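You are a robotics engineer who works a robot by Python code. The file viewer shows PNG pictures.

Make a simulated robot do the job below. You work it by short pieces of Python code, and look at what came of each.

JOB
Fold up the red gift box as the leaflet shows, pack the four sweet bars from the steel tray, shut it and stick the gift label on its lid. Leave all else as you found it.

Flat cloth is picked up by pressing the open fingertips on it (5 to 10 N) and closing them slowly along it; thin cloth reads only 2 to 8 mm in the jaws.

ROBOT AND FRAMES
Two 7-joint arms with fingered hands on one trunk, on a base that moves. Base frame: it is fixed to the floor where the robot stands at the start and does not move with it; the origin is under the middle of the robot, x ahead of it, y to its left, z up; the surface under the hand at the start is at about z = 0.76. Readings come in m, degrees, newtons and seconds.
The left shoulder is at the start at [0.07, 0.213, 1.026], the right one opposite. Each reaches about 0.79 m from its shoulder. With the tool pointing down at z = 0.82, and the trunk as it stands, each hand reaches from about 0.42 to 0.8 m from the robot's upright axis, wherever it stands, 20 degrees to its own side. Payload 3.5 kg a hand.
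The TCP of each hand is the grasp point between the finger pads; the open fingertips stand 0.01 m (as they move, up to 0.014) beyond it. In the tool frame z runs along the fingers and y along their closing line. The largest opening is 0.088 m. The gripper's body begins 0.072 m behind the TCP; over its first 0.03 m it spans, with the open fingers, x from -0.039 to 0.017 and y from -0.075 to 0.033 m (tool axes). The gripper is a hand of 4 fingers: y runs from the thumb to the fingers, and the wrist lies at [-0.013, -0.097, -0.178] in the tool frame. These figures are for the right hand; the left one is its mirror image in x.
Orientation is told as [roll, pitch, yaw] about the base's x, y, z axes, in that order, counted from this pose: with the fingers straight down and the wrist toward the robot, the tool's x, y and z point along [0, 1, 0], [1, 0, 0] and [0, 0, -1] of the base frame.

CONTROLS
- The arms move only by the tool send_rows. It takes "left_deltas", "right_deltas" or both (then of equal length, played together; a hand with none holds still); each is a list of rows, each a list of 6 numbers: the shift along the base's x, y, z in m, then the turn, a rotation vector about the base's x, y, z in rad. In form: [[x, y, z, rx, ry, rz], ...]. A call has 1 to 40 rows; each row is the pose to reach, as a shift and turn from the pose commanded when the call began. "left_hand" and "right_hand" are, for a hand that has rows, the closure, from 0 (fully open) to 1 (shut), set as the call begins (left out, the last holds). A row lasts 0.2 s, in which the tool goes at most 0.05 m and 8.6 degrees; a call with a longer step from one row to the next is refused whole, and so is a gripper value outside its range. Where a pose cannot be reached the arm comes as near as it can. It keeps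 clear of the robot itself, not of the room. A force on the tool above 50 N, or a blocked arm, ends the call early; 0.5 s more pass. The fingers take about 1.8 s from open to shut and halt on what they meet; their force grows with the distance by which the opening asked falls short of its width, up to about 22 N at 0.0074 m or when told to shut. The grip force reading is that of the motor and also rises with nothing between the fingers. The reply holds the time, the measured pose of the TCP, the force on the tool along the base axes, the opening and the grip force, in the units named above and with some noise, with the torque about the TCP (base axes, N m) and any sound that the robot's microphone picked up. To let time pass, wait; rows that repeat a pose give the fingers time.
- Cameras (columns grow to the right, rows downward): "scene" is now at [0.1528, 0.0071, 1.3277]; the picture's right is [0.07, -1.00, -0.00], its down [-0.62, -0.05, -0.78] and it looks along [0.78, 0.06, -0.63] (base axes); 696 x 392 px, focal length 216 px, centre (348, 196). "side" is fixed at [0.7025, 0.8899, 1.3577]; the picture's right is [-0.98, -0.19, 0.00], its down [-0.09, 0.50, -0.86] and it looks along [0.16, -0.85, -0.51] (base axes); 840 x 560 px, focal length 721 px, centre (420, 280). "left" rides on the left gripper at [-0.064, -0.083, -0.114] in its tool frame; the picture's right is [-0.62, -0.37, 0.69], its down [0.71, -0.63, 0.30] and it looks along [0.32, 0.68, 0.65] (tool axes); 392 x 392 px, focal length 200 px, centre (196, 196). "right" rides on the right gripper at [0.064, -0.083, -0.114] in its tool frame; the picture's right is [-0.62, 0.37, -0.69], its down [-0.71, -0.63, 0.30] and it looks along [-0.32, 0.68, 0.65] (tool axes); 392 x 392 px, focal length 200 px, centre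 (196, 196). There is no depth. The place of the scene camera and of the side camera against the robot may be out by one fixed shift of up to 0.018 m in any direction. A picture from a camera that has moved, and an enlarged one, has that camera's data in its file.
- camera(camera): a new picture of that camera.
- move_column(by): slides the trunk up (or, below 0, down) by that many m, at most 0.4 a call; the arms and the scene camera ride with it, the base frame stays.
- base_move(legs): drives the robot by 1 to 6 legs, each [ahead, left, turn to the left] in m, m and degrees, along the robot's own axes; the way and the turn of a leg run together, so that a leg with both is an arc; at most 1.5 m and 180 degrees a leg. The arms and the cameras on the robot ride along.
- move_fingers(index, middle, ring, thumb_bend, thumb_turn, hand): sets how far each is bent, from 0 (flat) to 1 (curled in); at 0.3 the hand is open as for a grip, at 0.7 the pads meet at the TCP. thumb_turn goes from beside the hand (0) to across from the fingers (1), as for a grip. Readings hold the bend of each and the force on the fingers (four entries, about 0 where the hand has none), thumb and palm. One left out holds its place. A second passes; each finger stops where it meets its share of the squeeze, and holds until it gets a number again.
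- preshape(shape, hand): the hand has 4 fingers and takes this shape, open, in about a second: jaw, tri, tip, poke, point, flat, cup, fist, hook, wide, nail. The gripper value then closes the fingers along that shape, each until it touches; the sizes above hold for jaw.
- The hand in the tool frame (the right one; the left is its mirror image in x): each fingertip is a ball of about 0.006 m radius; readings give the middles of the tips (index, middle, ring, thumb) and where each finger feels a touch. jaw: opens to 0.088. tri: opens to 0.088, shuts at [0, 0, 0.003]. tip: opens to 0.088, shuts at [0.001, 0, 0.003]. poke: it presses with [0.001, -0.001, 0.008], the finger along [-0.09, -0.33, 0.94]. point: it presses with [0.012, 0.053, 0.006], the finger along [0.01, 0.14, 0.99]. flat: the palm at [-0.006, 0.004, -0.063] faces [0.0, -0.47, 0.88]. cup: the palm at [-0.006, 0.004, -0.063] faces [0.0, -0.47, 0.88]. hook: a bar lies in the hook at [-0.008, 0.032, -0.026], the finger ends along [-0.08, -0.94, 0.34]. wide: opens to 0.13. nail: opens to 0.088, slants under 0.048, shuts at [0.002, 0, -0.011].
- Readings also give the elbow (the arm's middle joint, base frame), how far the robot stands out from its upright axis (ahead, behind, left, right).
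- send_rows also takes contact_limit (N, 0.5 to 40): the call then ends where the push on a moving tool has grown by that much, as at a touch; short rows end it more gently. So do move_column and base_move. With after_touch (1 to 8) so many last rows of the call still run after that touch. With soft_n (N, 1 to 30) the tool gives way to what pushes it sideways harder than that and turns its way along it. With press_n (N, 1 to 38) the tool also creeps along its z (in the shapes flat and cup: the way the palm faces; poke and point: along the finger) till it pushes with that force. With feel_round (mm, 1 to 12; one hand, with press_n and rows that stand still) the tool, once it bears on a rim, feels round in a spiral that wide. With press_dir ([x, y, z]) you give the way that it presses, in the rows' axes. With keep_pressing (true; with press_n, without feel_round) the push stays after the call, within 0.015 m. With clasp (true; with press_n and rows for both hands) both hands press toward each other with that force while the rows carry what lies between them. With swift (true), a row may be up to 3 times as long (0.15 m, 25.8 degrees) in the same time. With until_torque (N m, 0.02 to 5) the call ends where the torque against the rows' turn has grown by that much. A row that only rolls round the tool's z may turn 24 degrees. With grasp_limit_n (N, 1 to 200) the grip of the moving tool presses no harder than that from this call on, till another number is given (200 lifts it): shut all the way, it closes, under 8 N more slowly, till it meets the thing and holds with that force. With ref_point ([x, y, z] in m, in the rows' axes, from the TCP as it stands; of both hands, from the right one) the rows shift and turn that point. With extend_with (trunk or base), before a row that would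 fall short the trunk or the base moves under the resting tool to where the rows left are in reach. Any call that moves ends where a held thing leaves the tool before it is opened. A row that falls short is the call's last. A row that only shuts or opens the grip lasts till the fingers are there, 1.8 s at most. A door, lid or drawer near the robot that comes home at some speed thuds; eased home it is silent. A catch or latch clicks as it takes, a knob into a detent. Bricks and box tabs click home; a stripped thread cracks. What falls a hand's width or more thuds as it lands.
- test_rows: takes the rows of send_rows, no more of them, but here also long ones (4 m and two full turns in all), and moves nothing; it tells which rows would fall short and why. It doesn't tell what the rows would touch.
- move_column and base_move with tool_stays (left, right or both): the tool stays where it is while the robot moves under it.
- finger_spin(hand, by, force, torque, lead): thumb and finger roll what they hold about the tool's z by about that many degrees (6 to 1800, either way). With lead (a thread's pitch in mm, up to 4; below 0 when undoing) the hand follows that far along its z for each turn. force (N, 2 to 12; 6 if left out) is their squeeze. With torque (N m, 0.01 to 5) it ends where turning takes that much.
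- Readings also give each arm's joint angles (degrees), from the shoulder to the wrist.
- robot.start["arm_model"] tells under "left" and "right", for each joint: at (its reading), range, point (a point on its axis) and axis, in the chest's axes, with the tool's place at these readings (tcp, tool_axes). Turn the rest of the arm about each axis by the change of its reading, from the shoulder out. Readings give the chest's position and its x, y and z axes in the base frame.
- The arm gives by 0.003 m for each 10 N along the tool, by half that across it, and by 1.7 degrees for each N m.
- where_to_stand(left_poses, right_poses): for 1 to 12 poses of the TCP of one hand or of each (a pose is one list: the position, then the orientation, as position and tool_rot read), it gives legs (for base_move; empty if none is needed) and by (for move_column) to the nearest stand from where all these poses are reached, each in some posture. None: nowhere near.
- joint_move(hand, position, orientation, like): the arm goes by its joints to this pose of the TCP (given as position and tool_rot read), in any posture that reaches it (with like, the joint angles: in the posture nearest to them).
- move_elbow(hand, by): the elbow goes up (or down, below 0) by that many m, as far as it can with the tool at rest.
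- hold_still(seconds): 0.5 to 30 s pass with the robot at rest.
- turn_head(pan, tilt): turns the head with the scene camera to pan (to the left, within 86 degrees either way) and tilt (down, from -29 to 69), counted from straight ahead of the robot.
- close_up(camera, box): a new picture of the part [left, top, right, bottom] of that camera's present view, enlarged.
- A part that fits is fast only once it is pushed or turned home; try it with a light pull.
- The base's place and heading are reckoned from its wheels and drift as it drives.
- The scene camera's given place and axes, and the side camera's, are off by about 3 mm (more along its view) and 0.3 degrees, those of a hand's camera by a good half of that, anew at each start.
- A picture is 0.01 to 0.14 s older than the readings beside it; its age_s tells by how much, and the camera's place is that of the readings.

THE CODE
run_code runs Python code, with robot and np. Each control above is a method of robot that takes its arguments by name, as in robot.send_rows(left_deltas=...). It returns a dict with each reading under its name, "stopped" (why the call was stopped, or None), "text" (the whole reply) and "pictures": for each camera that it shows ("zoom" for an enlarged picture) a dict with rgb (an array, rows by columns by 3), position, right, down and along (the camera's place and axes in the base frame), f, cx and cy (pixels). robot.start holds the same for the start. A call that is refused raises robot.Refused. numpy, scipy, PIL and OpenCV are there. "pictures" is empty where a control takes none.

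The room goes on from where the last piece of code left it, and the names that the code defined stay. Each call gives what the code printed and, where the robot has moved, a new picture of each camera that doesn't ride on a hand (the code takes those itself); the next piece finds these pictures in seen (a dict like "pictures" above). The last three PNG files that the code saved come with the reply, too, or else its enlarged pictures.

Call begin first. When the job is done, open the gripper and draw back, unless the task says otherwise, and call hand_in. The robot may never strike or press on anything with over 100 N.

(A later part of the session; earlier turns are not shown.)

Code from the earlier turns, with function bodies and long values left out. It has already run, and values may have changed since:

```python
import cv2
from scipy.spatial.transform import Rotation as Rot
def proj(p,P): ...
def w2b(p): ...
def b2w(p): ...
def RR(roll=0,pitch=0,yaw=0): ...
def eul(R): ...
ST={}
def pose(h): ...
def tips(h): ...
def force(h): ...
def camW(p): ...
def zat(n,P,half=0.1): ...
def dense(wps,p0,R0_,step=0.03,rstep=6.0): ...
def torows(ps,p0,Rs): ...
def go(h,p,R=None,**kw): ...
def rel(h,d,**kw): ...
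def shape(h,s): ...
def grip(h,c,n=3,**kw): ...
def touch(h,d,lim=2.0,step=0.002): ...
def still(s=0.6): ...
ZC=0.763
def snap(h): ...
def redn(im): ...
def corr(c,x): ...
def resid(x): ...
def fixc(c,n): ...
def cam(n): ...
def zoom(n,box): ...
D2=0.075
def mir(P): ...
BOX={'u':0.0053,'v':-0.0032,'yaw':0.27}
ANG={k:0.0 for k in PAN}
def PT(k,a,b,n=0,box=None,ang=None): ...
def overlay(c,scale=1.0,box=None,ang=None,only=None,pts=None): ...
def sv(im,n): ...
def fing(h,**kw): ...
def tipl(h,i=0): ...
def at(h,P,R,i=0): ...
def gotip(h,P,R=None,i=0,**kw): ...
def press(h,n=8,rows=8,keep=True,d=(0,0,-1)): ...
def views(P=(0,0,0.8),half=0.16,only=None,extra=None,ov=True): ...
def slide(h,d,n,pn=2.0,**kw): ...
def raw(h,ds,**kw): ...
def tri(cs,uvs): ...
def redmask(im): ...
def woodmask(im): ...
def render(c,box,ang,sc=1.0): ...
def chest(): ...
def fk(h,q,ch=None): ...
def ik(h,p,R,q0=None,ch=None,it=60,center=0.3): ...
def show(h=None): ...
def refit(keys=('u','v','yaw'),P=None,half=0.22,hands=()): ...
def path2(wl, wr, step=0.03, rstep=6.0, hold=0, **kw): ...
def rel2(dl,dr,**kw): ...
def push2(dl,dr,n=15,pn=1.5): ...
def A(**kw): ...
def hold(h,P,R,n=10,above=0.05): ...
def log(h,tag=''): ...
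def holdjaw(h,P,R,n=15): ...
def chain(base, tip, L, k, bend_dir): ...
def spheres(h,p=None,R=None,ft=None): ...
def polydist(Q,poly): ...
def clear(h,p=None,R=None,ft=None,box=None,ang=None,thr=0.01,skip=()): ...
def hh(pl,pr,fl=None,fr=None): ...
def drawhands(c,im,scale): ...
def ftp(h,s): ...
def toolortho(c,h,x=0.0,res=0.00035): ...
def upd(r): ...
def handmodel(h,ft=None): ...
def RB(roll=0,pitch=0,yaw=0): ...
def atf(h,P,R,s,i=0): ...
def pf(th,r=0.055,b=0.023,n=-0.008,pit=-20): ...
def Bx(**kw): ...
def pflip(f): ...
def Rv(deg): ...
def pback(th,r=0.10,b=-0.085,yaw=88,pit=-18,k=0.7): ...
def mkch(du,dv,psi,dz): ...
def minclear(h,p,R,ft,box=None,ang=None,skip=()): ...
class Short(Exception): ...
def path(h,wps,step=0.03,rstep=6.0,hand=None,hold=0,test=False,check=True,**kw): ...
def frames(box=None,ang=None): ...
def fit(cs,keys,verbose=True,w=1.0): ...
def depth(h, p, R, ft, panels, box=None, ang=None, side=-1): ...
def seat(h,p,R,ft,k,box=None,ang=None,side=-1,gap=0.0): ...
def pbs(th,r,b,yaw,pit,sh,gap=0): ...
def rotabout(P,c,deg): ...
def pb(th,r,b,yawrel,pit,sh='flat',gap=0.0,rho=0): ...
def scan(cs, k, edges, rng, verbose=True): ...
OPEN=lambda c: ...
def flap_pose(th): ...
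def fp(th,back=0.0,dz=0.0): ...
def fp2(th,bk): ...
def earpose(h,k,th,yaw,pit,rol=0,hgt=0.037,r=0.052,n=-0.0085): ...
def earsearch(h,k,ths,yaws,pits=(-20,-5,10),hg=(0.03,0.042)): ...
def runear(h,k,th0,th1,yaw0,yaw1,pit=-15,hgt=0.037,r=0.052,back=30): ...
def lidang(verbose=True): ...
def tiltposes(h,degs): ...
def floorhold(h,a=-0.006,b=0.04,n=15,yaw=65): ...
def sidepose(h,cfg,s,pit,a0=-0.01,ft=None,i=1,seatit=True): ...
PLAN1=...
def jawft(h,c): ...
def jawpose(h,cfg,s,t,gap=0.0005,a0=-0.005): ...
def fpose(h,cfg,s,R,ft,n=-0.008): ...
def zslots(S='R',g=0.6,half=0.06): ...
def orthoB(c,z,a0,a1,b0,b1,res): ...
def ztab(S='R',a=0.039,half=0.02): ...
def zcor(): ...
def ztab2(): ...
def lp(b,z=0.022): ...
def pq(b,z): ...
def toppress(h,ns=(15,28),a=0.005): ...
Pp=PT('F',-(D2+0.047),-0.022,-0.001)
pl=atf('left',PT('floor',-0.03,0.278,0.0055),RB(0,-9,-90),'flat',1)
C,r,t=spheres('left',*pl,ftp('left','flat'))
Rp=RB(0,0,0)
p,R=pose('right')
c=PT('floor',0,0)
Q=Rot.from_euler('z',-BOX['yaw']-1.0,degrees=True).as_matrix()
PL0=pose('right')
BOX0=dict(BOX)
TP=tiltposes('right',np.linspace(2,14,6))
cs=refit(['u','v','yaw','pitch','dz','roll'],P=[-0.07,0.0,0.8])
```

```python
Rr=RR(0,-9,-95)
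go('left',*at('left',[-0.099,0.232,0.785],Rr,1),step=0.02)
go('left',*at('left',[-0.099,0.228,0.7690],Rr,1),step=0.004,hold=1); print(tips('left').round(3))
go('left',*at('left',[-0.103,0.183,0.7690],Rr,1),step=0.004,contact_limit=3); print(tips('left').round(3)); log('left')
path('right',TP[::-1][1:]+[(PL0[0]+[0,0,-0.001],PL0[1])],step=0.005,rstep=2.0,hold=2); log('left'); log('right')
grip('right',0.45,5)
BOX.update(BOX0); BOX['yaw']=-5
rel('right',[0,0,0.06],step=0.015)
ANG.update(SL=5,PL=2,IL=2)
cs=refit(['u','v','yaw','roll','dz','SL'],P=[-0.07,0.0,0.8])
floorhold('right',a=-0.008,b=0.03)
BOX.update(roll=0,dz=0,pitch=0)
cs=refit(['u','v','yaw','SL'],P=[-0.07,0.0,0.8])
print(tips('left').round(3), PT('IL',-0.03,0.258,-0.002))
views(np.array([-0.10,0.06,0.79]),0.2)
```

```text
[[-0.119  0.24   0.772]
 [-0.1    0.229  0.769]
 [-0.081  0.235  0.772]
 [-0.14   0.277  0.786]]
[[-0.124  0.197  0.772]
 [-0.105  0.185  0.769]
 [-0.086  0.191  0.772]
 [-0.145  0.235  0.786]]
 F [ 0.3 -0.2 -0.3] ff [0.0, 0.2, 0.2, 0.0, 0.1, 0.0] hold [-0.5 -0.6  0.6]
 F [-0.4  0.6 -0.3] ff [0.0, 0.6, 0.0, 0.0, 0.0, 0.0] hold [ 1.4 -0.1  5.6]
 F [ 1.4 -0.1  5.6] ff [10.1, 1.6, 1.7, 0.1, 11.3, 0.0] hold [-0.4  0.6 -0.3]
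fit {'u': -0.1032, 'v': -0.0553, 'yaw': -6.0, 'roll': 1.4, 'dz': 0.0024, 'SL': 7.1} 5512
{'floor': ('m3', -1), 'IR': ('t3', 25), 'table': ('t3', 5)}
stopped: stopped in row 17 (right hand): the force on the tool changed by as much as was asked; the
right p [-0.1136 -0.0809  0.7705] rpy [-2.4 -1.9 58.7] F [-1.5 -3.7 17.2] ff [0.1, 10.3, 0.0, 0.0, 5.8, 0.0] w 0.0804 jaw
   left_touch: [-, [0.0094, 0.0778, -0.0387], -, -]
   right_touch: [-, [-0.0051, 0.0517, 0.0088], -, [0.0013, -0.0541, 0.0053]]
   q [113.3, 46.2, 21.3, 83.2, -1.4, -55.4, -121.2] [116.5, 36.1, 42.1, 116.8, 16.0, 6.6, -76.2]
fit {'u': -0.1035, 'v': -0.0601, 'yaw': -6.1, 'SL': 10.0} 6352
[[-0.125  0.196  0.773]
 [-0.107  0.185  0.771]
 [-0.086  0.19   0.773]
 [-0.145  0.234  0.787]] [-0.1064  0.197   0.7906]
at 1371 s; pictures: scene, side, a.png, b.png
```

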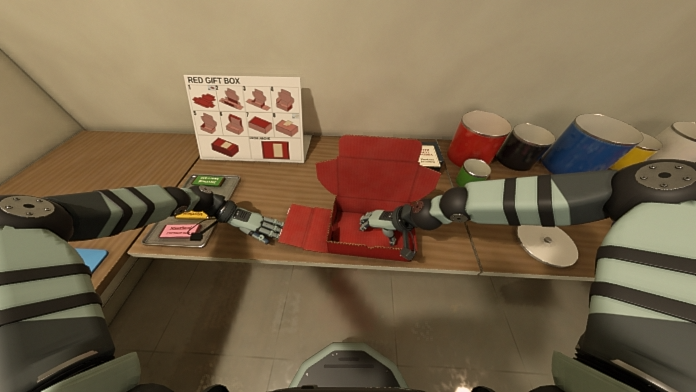

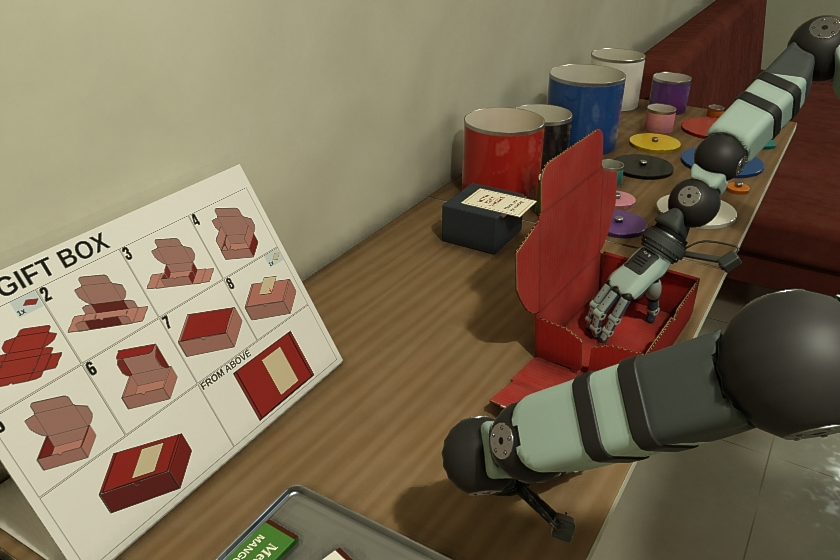

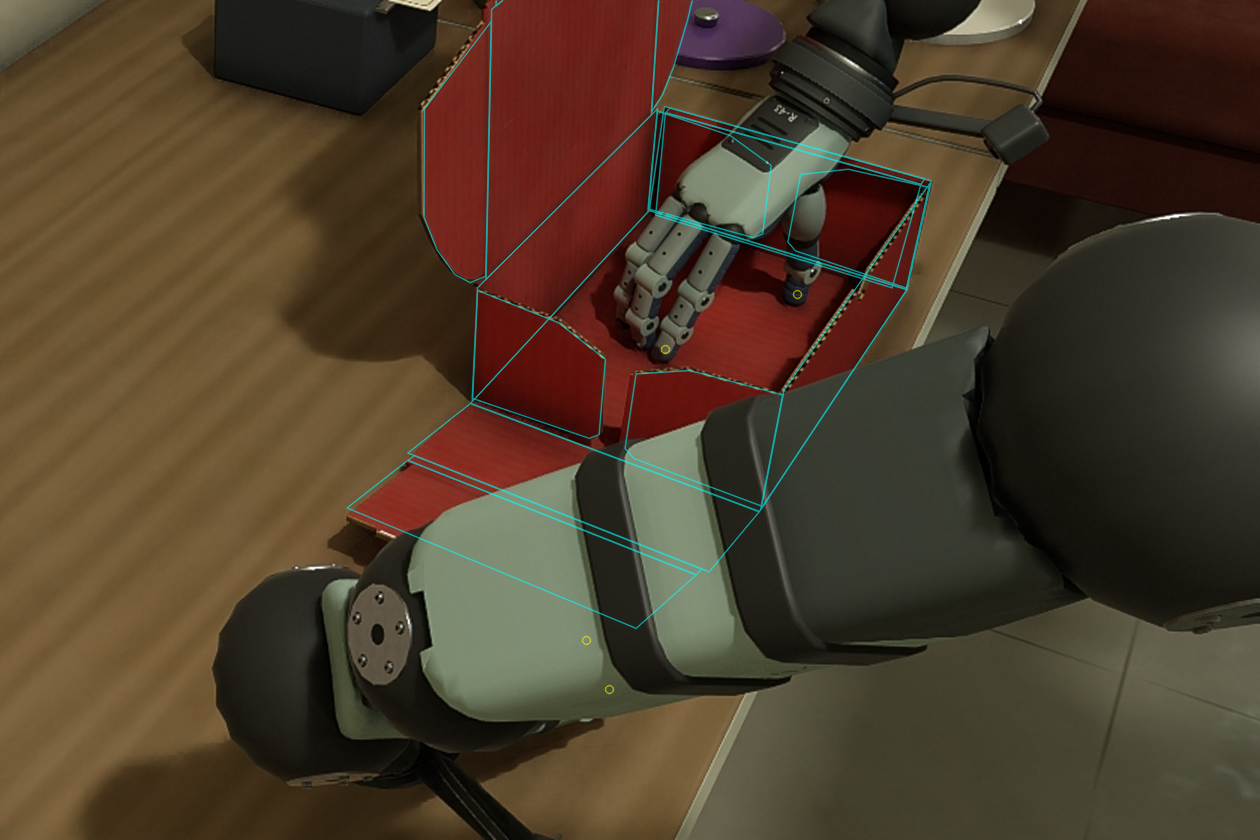

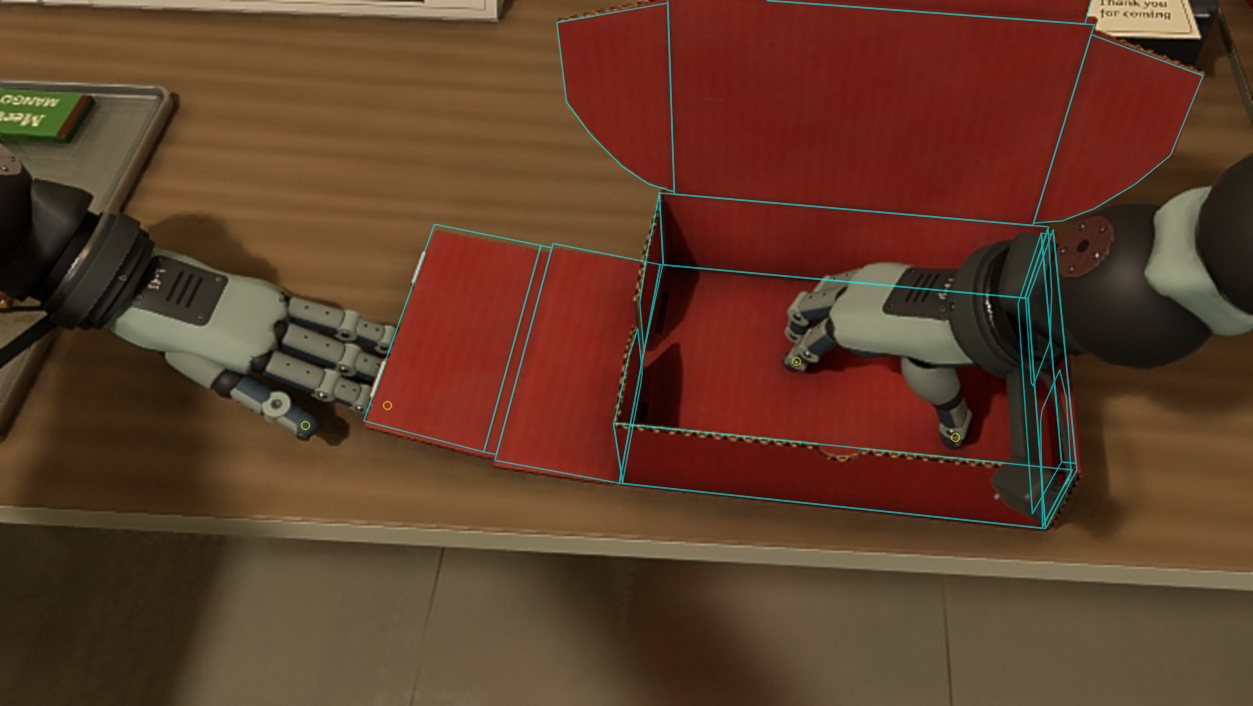

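```python
h='left'
W=[sidepose(h,*x)[0] for x in PLAN1]
for w,x in list(zip(W,PLAN1))[::2]:
    a=A(SL=x[0][0],PL=x[0][1],IL=x[0][2])
    print(x[0],np.round(ik(h,*w)[1:],3),clear(h,*w,None,None,a,thr=0.015,skip=('m3','i3','r3','m2','i2','r2')),hh(w,pose('right')))
go(h,*at(h,tips(h)[1]+[-0.001,-0.010,0.004],RB(0,-9,-90),1),step=0.004)
path(h,W[:4],step=0.007,rstep=3); log(h,'50')
path(h,W[4:7],step=0.007,rstep=3,hold=2); log(h,'88')
if max(ST[h+'_finger forces'])<4:
  for w,x in zip(W[7:11],PLAN1[7:11]):
    path(h,[w],step=0.005,rstep=3,hold=2); log(h,x[0])
    if sum(ST[h+'_finger forces'])>6: break
ANG.update(SL=x[0][0],PL=x[0][1],IL=x[0][2])
views(np.array([-0.10,0.02,0.81]),0.14)
```

```text
(14, 6, 6) [ 0.     0.    51.838] {'IL': ('m1', 10)} ('m3', 'i2', 200)
(38, 13, 12) [ 0.     0.    44.837] {'IL': ('m1', 13)} ('m3', 'm1', 168)
(62, 14, 13) [ 0.     0.    41.015] {} ('m3', 'm1', 137)
(88, 15, 14) [ 0.    0.   41.09] {} ('m3', 'palm', 96)
(90, 42, 30) [ 0.     0.    43.299] {} ('m3', 'm1', 56)
(90, 78, 33) [ 0.     0.    40.965] {} ('m3', 'm1', 33)
50 F [-0.2  0.7 -0.8] ff [0.0, 1.1, 0.0, 0.1, 0.0, 0.0] hold [-0.8 -1.8 14.8]
88 F [0.2 1.1 1. ] ff [0.0, 1.4, 0.0, 0.1, 0.0, 0.0] hold [-0.8 -2.9 14.9]
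(90, 28, 24) F [-0.2  2.2  1.2] ff [0.0, 2.3, 0.0, 0.0, 0.1, 0.0] hold [ 0.4 -2.7 14.8]
(90, 42, 30) F [ 1.1 -0.3  2.8] ff [0.0, 2.5, 0.0, 0.0, 0.1, 0.0] hold [ 0.6 -0.1 15.8]
(90, 60, 32) F [-0.4 -0.5  2.4] ff [0.0, 2.1, 0.1, 0.1, 0.0, 0.1] hold [ 0.2 -1.2 14.1]
(90, 78, 33) F [ 0.3 -0.9  2.3] ff [0.1, 1.3, 0.5, 0.0, 0.0, 0.1] hold [ 0.3 -0.1 14.8]
at 1394 s; pictures: scene, side, a.png, b.png
```

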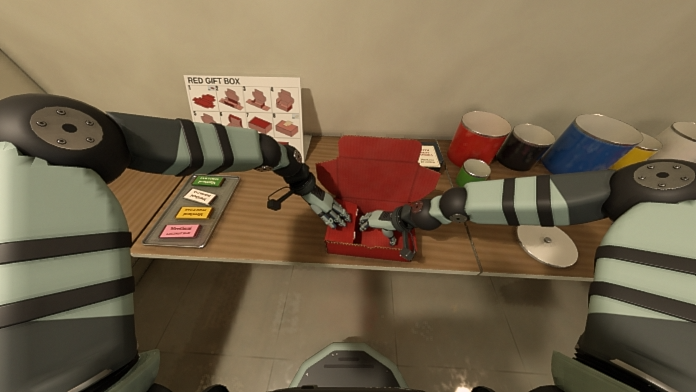

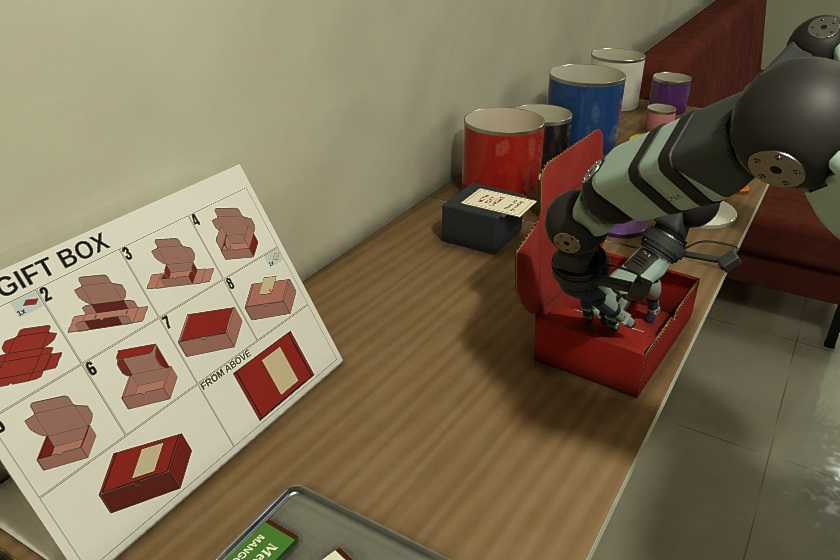

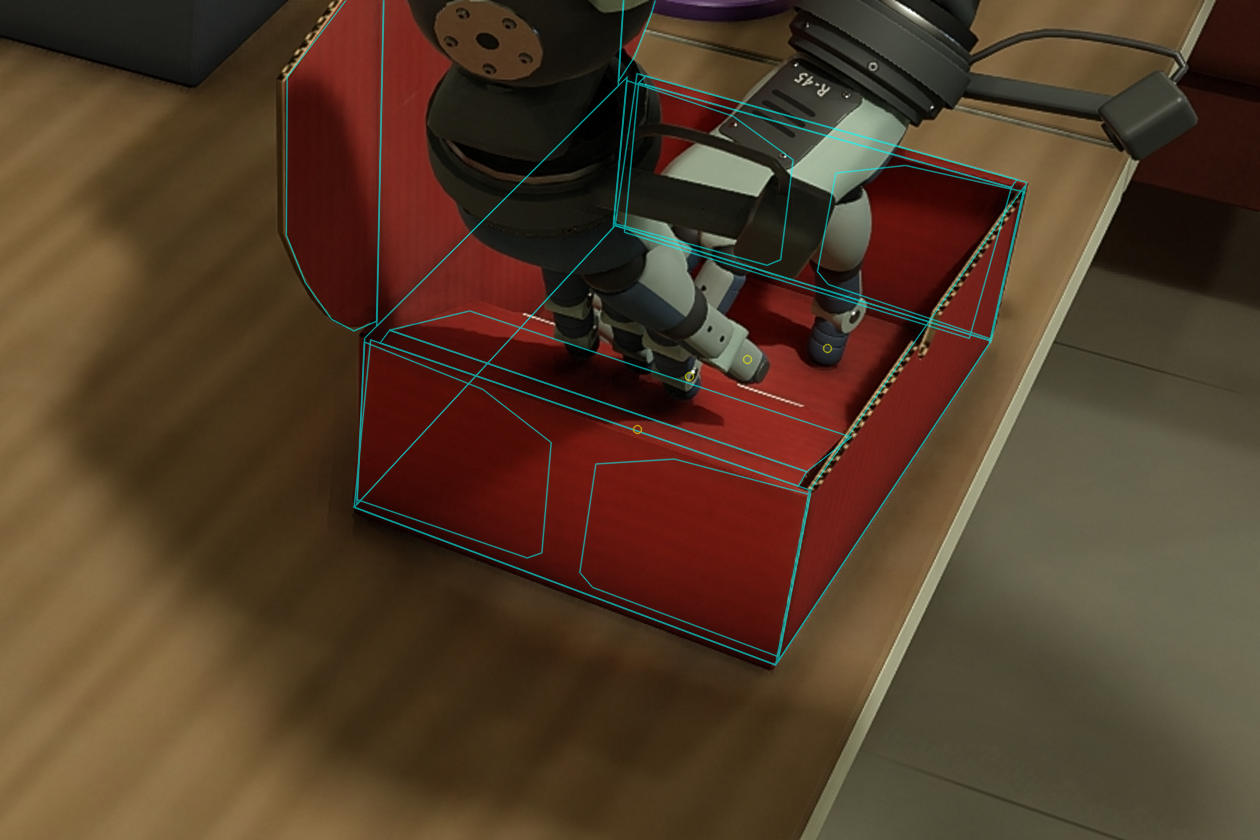

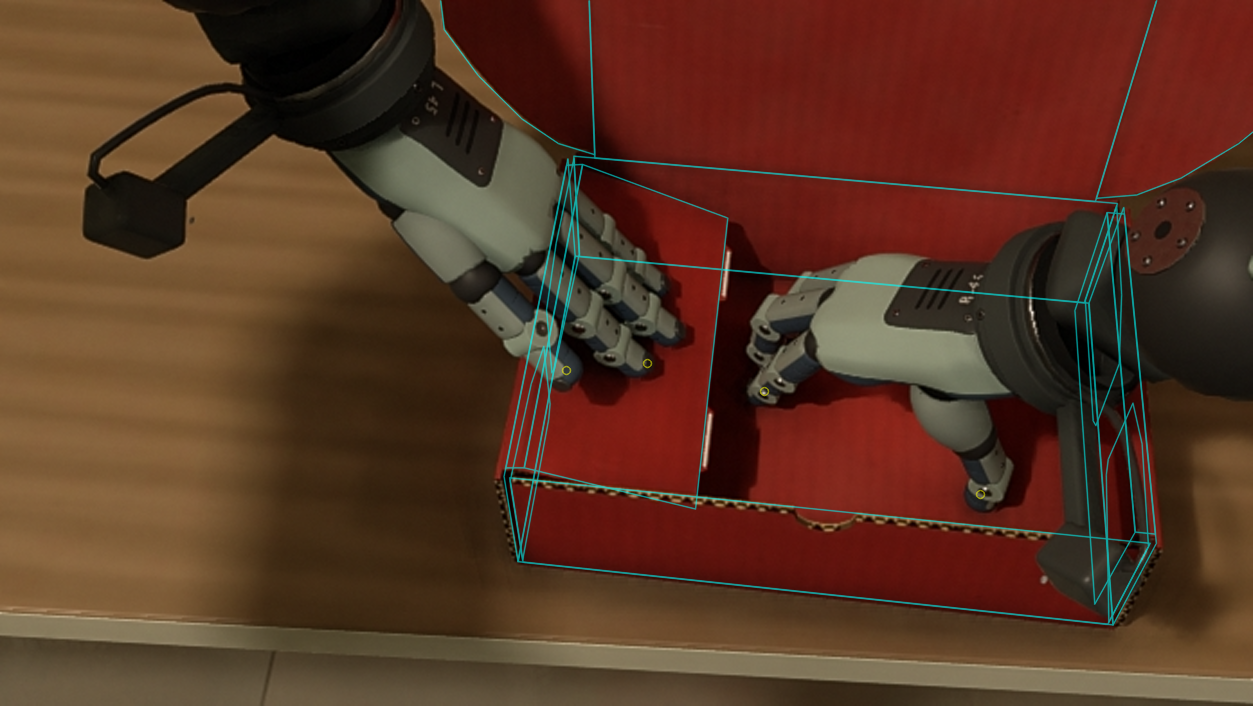

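```python
path(h,W[7:10][::-1],step=0.007,rstep=3)
path(h,[(W[5][0]+[0,0,0.004],W[5][1]),(W[4][0]+[0,0.03,0.025],W[4][1])],step=0.008,rstep=3)
rel(h,[0,0.02,0.04])
ANG.update(SL=66,PL=50,IL=32)
shape(h,'jaw'); grip(h,0.33); still(1.0)
cs=[zat('scene',PT('SL',0,0.18),0.13),cam('left'),zat('side',PT('SL',0,0.18),0.15)]
fit(cs,['SL','PL','IL'])
sv(overlay(cs[0],1.8),'a.png'); sv(np.hstack([overlay(cs[1],2),overlay(cs[2],1.4)]),'b.png')
```

```text
fit {'SL': 68.3, 'PL': 50.6, 'IL': 32.4} 5587
at 1410 s; pictures: scene, side, a.png, b.png
```

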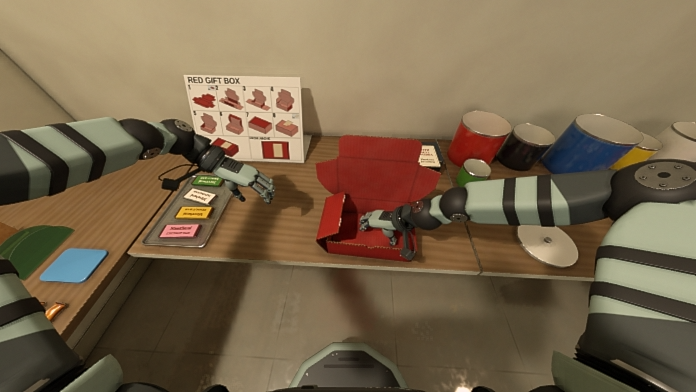

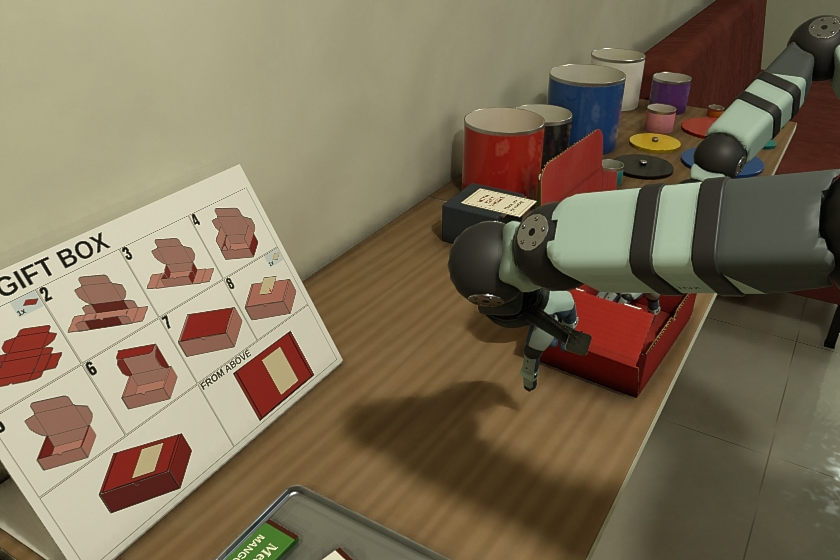

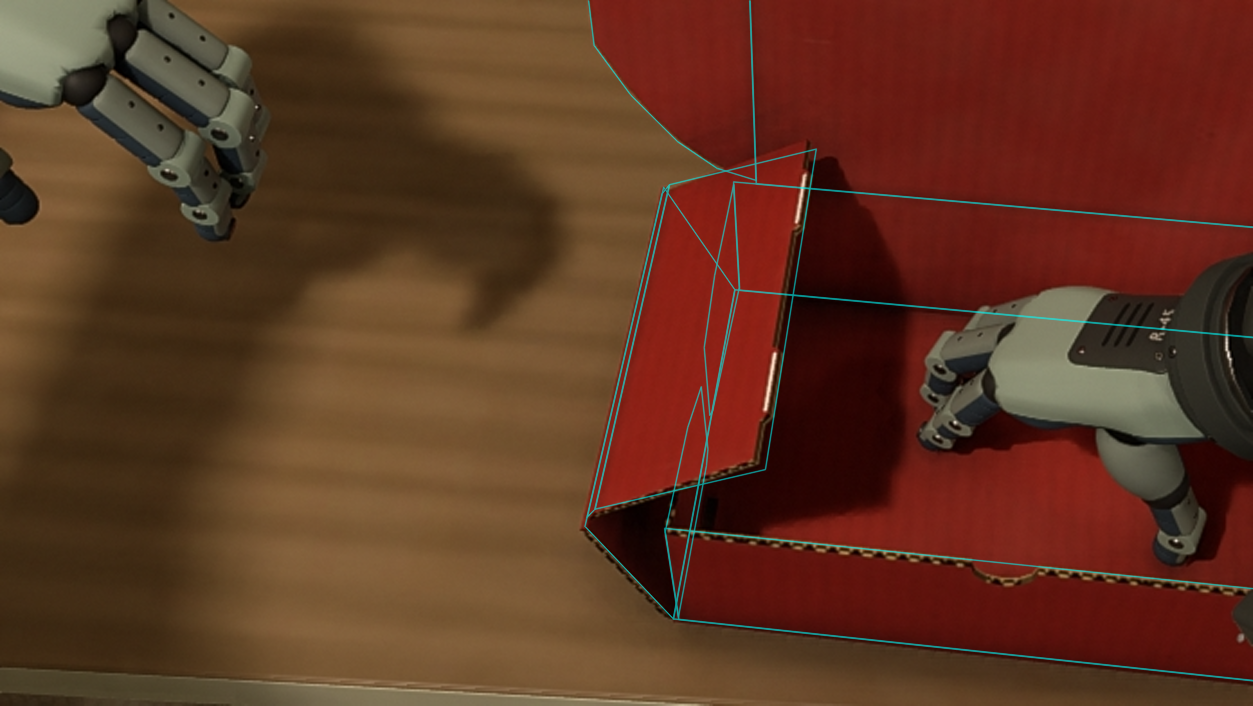

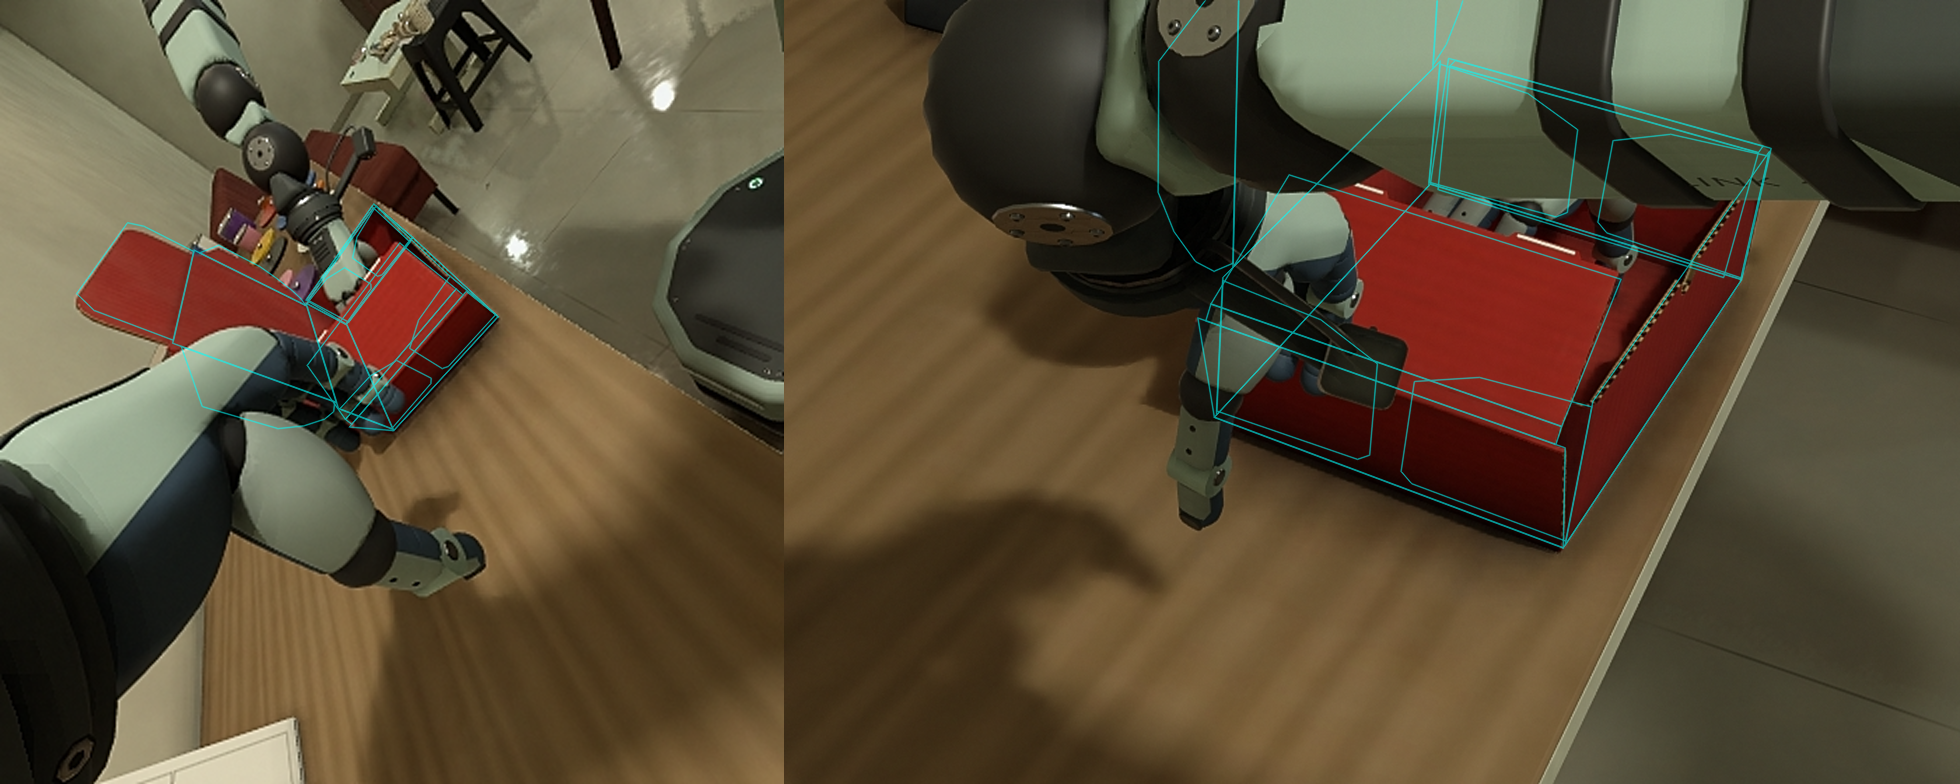

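```python
h='left'
(pl2,c2,a2,pit2)=jawpose(h,(89,55,42),0.047,0.042); R2=pl2[1]; ft=jawft(h,c2)
pA,aA=fpose(h,(68,50,30),0.047,R2,ft,-0.025); pB,aB=fpose(h,(68,50,30),0.047,R2,ft); pC,aC=fpose(h,(79,52,35),0.047,R2,ft)
print(clear(h,*pA,ft,None,aA,thr=0.02),clear(h,*pB,ft,None,aB,thr=0.02),clear(h,*pC,ft,None,aC,thr=0.02))
path(h,[(pA[0]+[0,0.03,0.03],R2),pA],step=0.015,hand=c2)
path(h,[pB,pC,pl2],step=0.005,hold=2); log(h,'2')
SEQ=[((90,60,50),0.047,0.040),((90,63,57),0.047,0.038),((90,66,62),0.047,0.037),((90,70,66),0.046,0.035),((90,73,71),0.045,0.034),((90,77,75),0.044,0.032),((90,80,80),0.043,0.030),((90,83,85),0.044,0.026),((90,85,89),0.045,0.024),((90,88,92),0.045,0.023)]
for cfg,s,t in SEQ:
    pl,c,a,pit=jawpose(h,cfg,s,t)
    path(h,[pl],step=0.003,rstep=3,hand=c,hold=2); log(h,cfg)
    if sum(ST[h+'_finger forces'][:3])>7: break
ANG.update(SL=cfg[0],PL=cfg[1],IL=cfg[2]); print(ST['left_gripper_width'])
def zl(n='right'):
    z=zat(n,PT('floor',-0.039,0.108,0.003),0.025)['rgb']; return cv2.resize(np.clip(255*(z/255.)**0.5,0,255).astype(np.uint8),None,fx=560/z.shape[0],fy=560/z.shape[0])
def zcl(): return cv2.resize(zat('scene',PT('floor',-0.065,0.112,0.05),0.025)['rgb'][:,152:544],(560,560))
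sv(np.hstack([zl(),zcl()]),'a.png')
```

```text
{'IL': ('m3', 17)} {'SL': ('t3', 16), 'PL': ('t3', 16), 'IL': ('m3', 0)} {'SL': ('t3', 7), 'PL': ('t3', 9), 'IL': ('m3', 0)}
2 F [-0.5  1.2  0.6] ff [0.1, 0.4, 0.1, 0.1, 0.0, 0.1] hold [ 0.3 -2.3 14.8]
(90, 60, 50) F [-0.8  0.4  1.7] ff [0.3, 0.9, 0.1, 0.0, 0.1, 0.0] hold [ 0.2 -2.1 15.3]
(90, 63, 57) F [-1.1  0.2  2.1] ff [0.9, 0.8, 0.3, 0.0, 0.9, 0.1] hold [-1.7 -1.7 15.5]
(90, 66, 62) F [ 2.1 -0.2  1.9] ff [0.6, 1.1, 0.0, 0.1, 0.0, 0.0] hold [-0.3 -0.3 13.8]
(90, 70, 66) F [ 0.2 -2.2  2.1] ff [1.0, 0.8, 0.1, 0.1, 0.7, 0.0] hold [-0.6 -1.  15.1]
(90, 73, 71) F [-0.6 -0.9  1.2] ff [1.1, 1.0, 0.1, 0.0, 0.9, 0.0] hold [-0.2 -0.4 14.9]
(90, 77, 75) F [-0.4 -0.3  1.3] ff [1.8, 1.1, 0.1, 0.1, 2.7, 0.0] hold [ 0.3 -0.1 13.6]
(90, 80, 80) F [1.7 2.2 0.6] ff [1.6, 0.5, 0.0, 0.0, 4.5, 0.0] hold [-1.1 -0.4 14.1]
(90, 83, 85) F [-1.7 -0.5  7. ] ff [4.0, 2.2, 1.3, 0.0, 5.6, 0.0] hold [-0.2 -0.3 15.6]
0.0212
at 1435 s; pictures: scene, side, a.png
```

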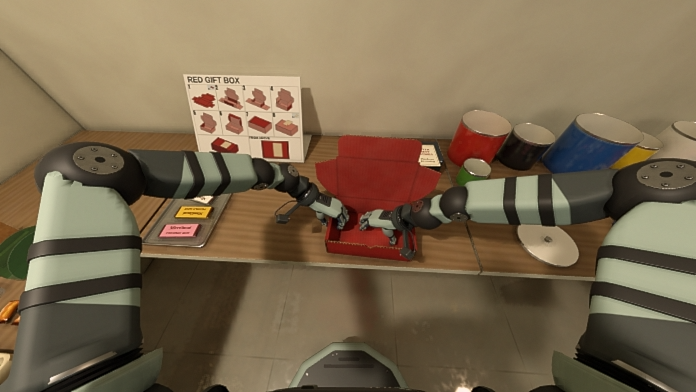

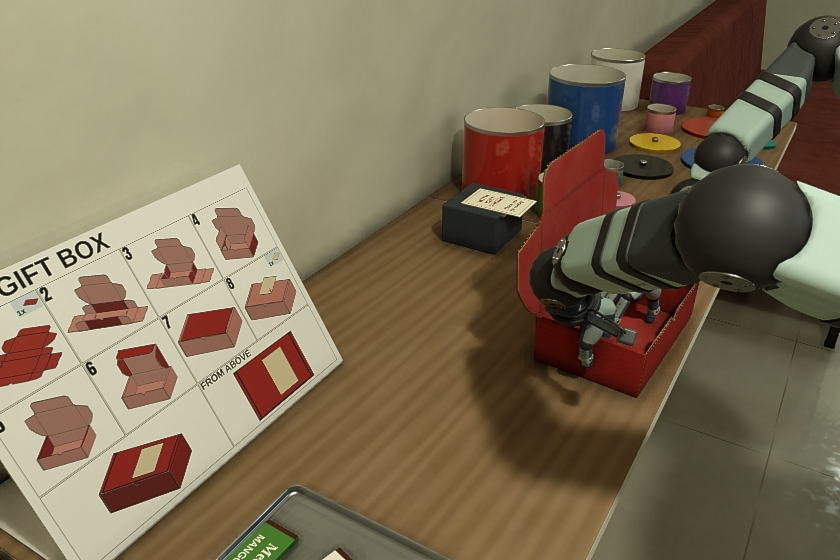

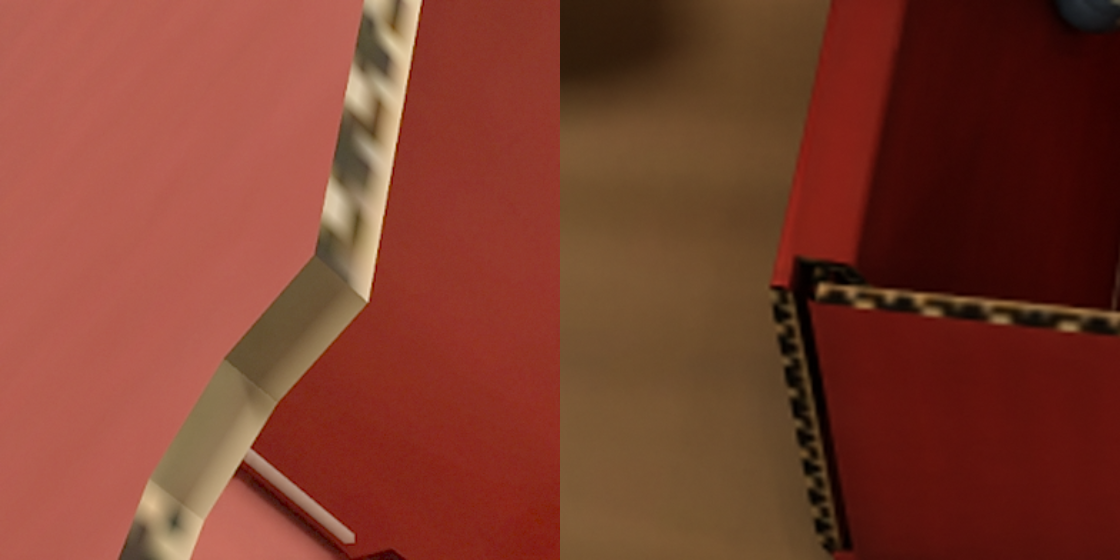

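```python
p0=pose(h)[0]; z0=p0[2]-ZC
Rq=RB(0,-3,-90)
for c,b,dz in ((0.80,0.1075,0.002),(0.84,0.109,0.003),(0.88,0.1105,0.003),(0.92,0.1115,0.003)):
    r=path(h,[(PT('floor',-0.005,b,z0+dz),Rq)],step=0.002,hand=c,hold=3); log(h,c); print('  w',ST['left_gripper_width'])
    if sum(ST[h+'_finger forces'][:3])>18: break
def zl(n='scene'):
    z=zat(n,PT('floor',-0.03,0.105,0.01),0.03)['rgb']; return cv2.resize(np.clip(255*(z/255.)**0.5,0,255).astype(np.uint8),None,fx=560/z.shape[0],fy=560/z.shape[0])
sv(np.hstack([zl('scene'),zl('right')]),'a.png')
```

```text
0.8 F [ 1.1 -3.2  2.6] ff [5.4, 2.8, 1.7, 0.1, 5.9, 0.0] hold [ 0.5  0.6 15. ]
  w 0.021
0.84 F [ 1.1 -5.4  0.2] ff [6.6, 3.6, 2.0, 0.0, 7.1, 0.1] hold [ 0.4  1.9 14.2]
  w 0.0188
0.88 F [ 0.2 -4.7 -3.6] ff [6.5, 3.6, 1.4, 0.0, 7.7, 0.1] hold [-0.2  3.1 15. ]
  w 0.0154
0.92 F [ 0.7 -5.  -4.8] ff [6.3, 3.4, 1.3, 0.0, 7.8, 0.1] hold [-1.6  2.5 13.6]
  w 0.0153
at 1446 s; pictures: scene, side, a.png
```

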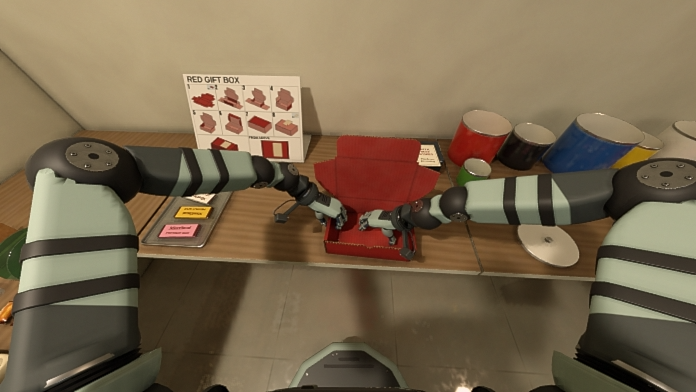

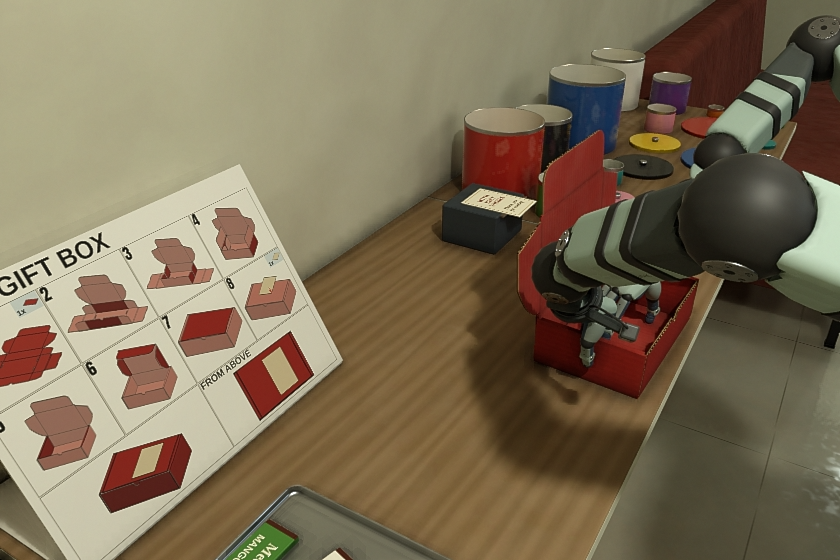

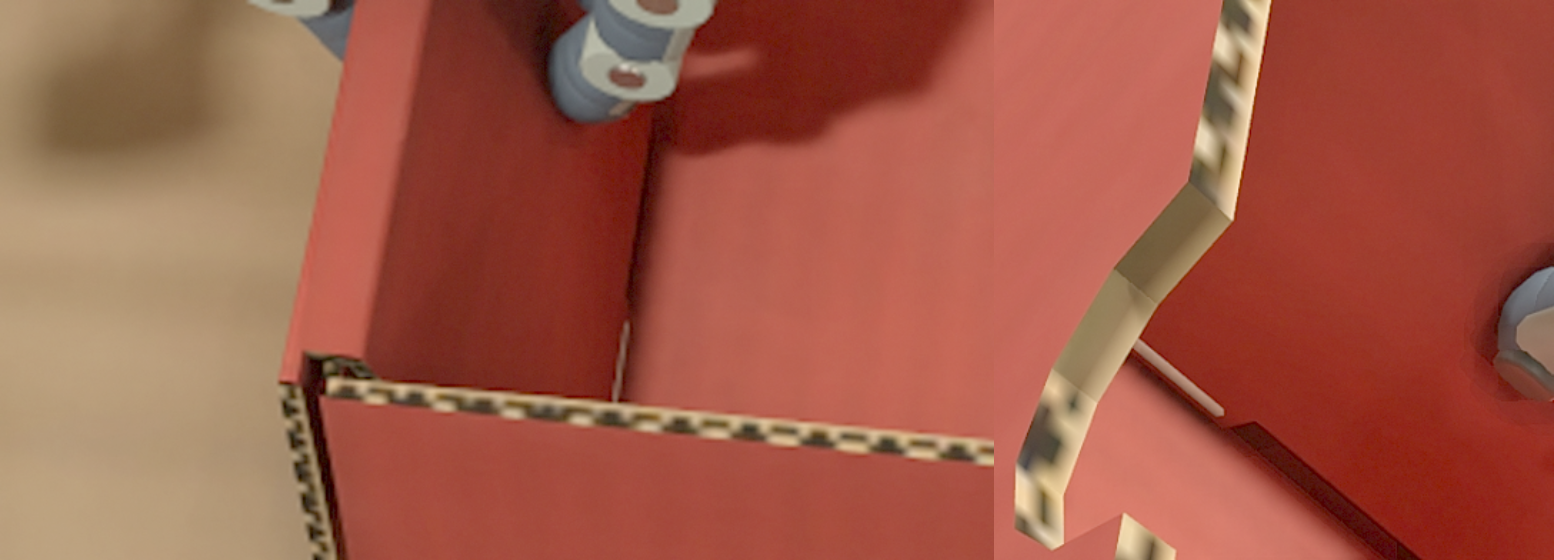

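```python
r=grip(h,0.92,4,grasp_limit_n=200); log(h); print('  w',ST['left_gripper_width'])
if ST['left_gripper_width']>0.011:
    r=grip(h,1.0,4); log(h); print('  w',ST['left_gripper_width'])
sv(np.hstack([zl('scene'),zl('right')]),'a.png')
```

```text
F [-0.6 -2.8 -4.6] ff [11.0, 5.5, 2.1, 0.0, 16.7, 0.0] hold [ 0.1  1.  14.4]
  w 0.0144
 F [-0.9 -1.4 -3.5] ff [10.3, 4.7, 1.6, 0.1, 15.9, 0.0] hold [-0.9  1.6 15.2]
  w 0.0128
at 1452 s; pictures: scene, side, a.png
```

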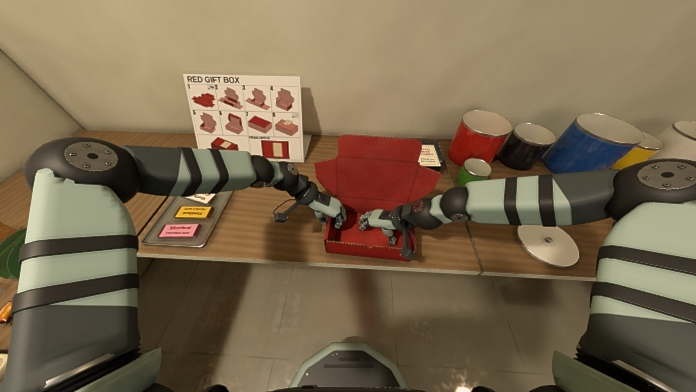

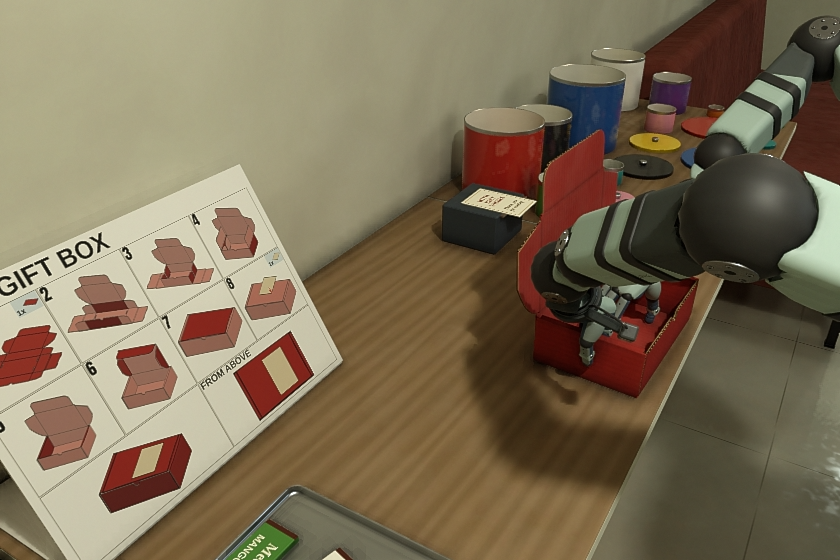

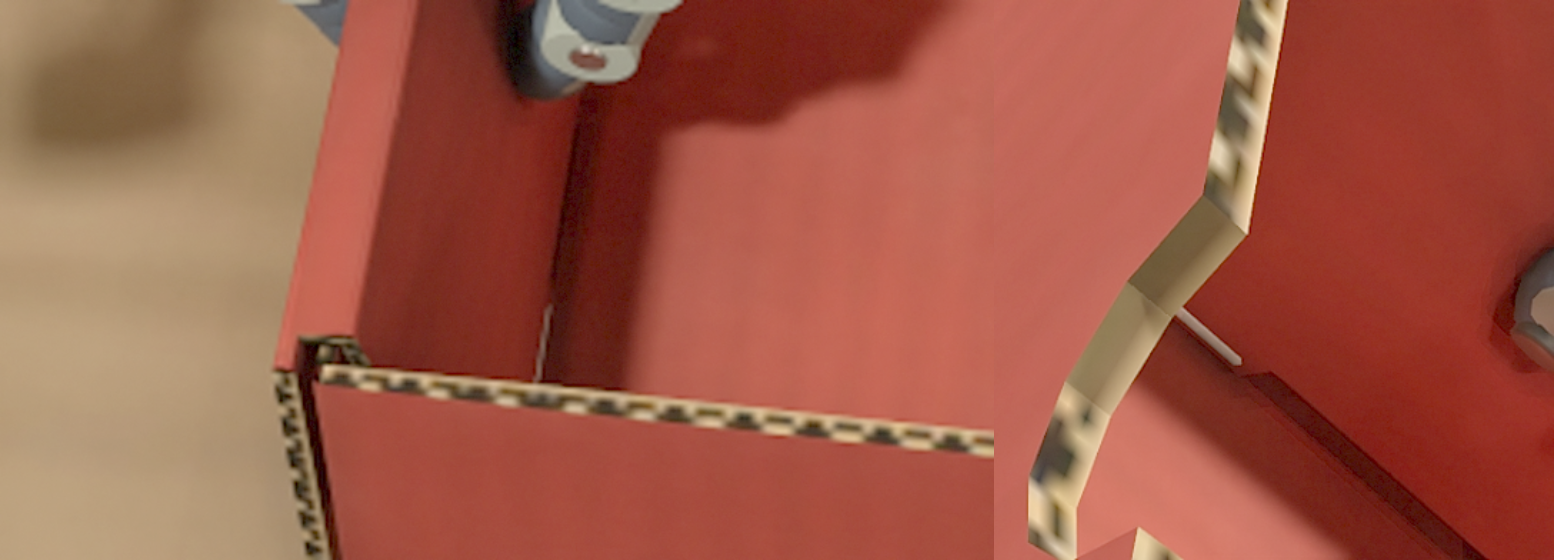

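```python
still(2); log(h); print('  w',ST['left_gripper_width'],pose(h)[0],tips(h).round(4))
if ST['left_gripper_width']>0.0095:
    grip(h,0.72,4); log(h,'open'); im0=zl('scene')
    cs=refit(['u','v','yaw'],P=[-0.07,0.0,0.8])
    path(h,[(PT('floor',-0.005,0.110,0.014),RB(0,2,-90))],step=0.003,hold=2); log(h,'low')
    r=grip(h,1.0,6); log(h); print('  w',ST['left_gripper_width'])
sv(np.hstack([zl('scene'),zl('right')]),'a.png')
```

```text
F [ 0.1  2.2 -4.5] ff [11.7, 4.2, 1.4, 0.0, 18.8, 0.0] hold [-0.1 -1.3 16.7]
  w 0.0076 [-0.0961  0.0524  0.7995] [[-0.098   0.0452  0.7982]
 [-0.0881  0.0431  0.7981]
 [-0.0746  0.0424  0.7996]
 [-0.0935  0.0605  0.7969]]
at 1458 s; pictures: scene, side, a.png
```

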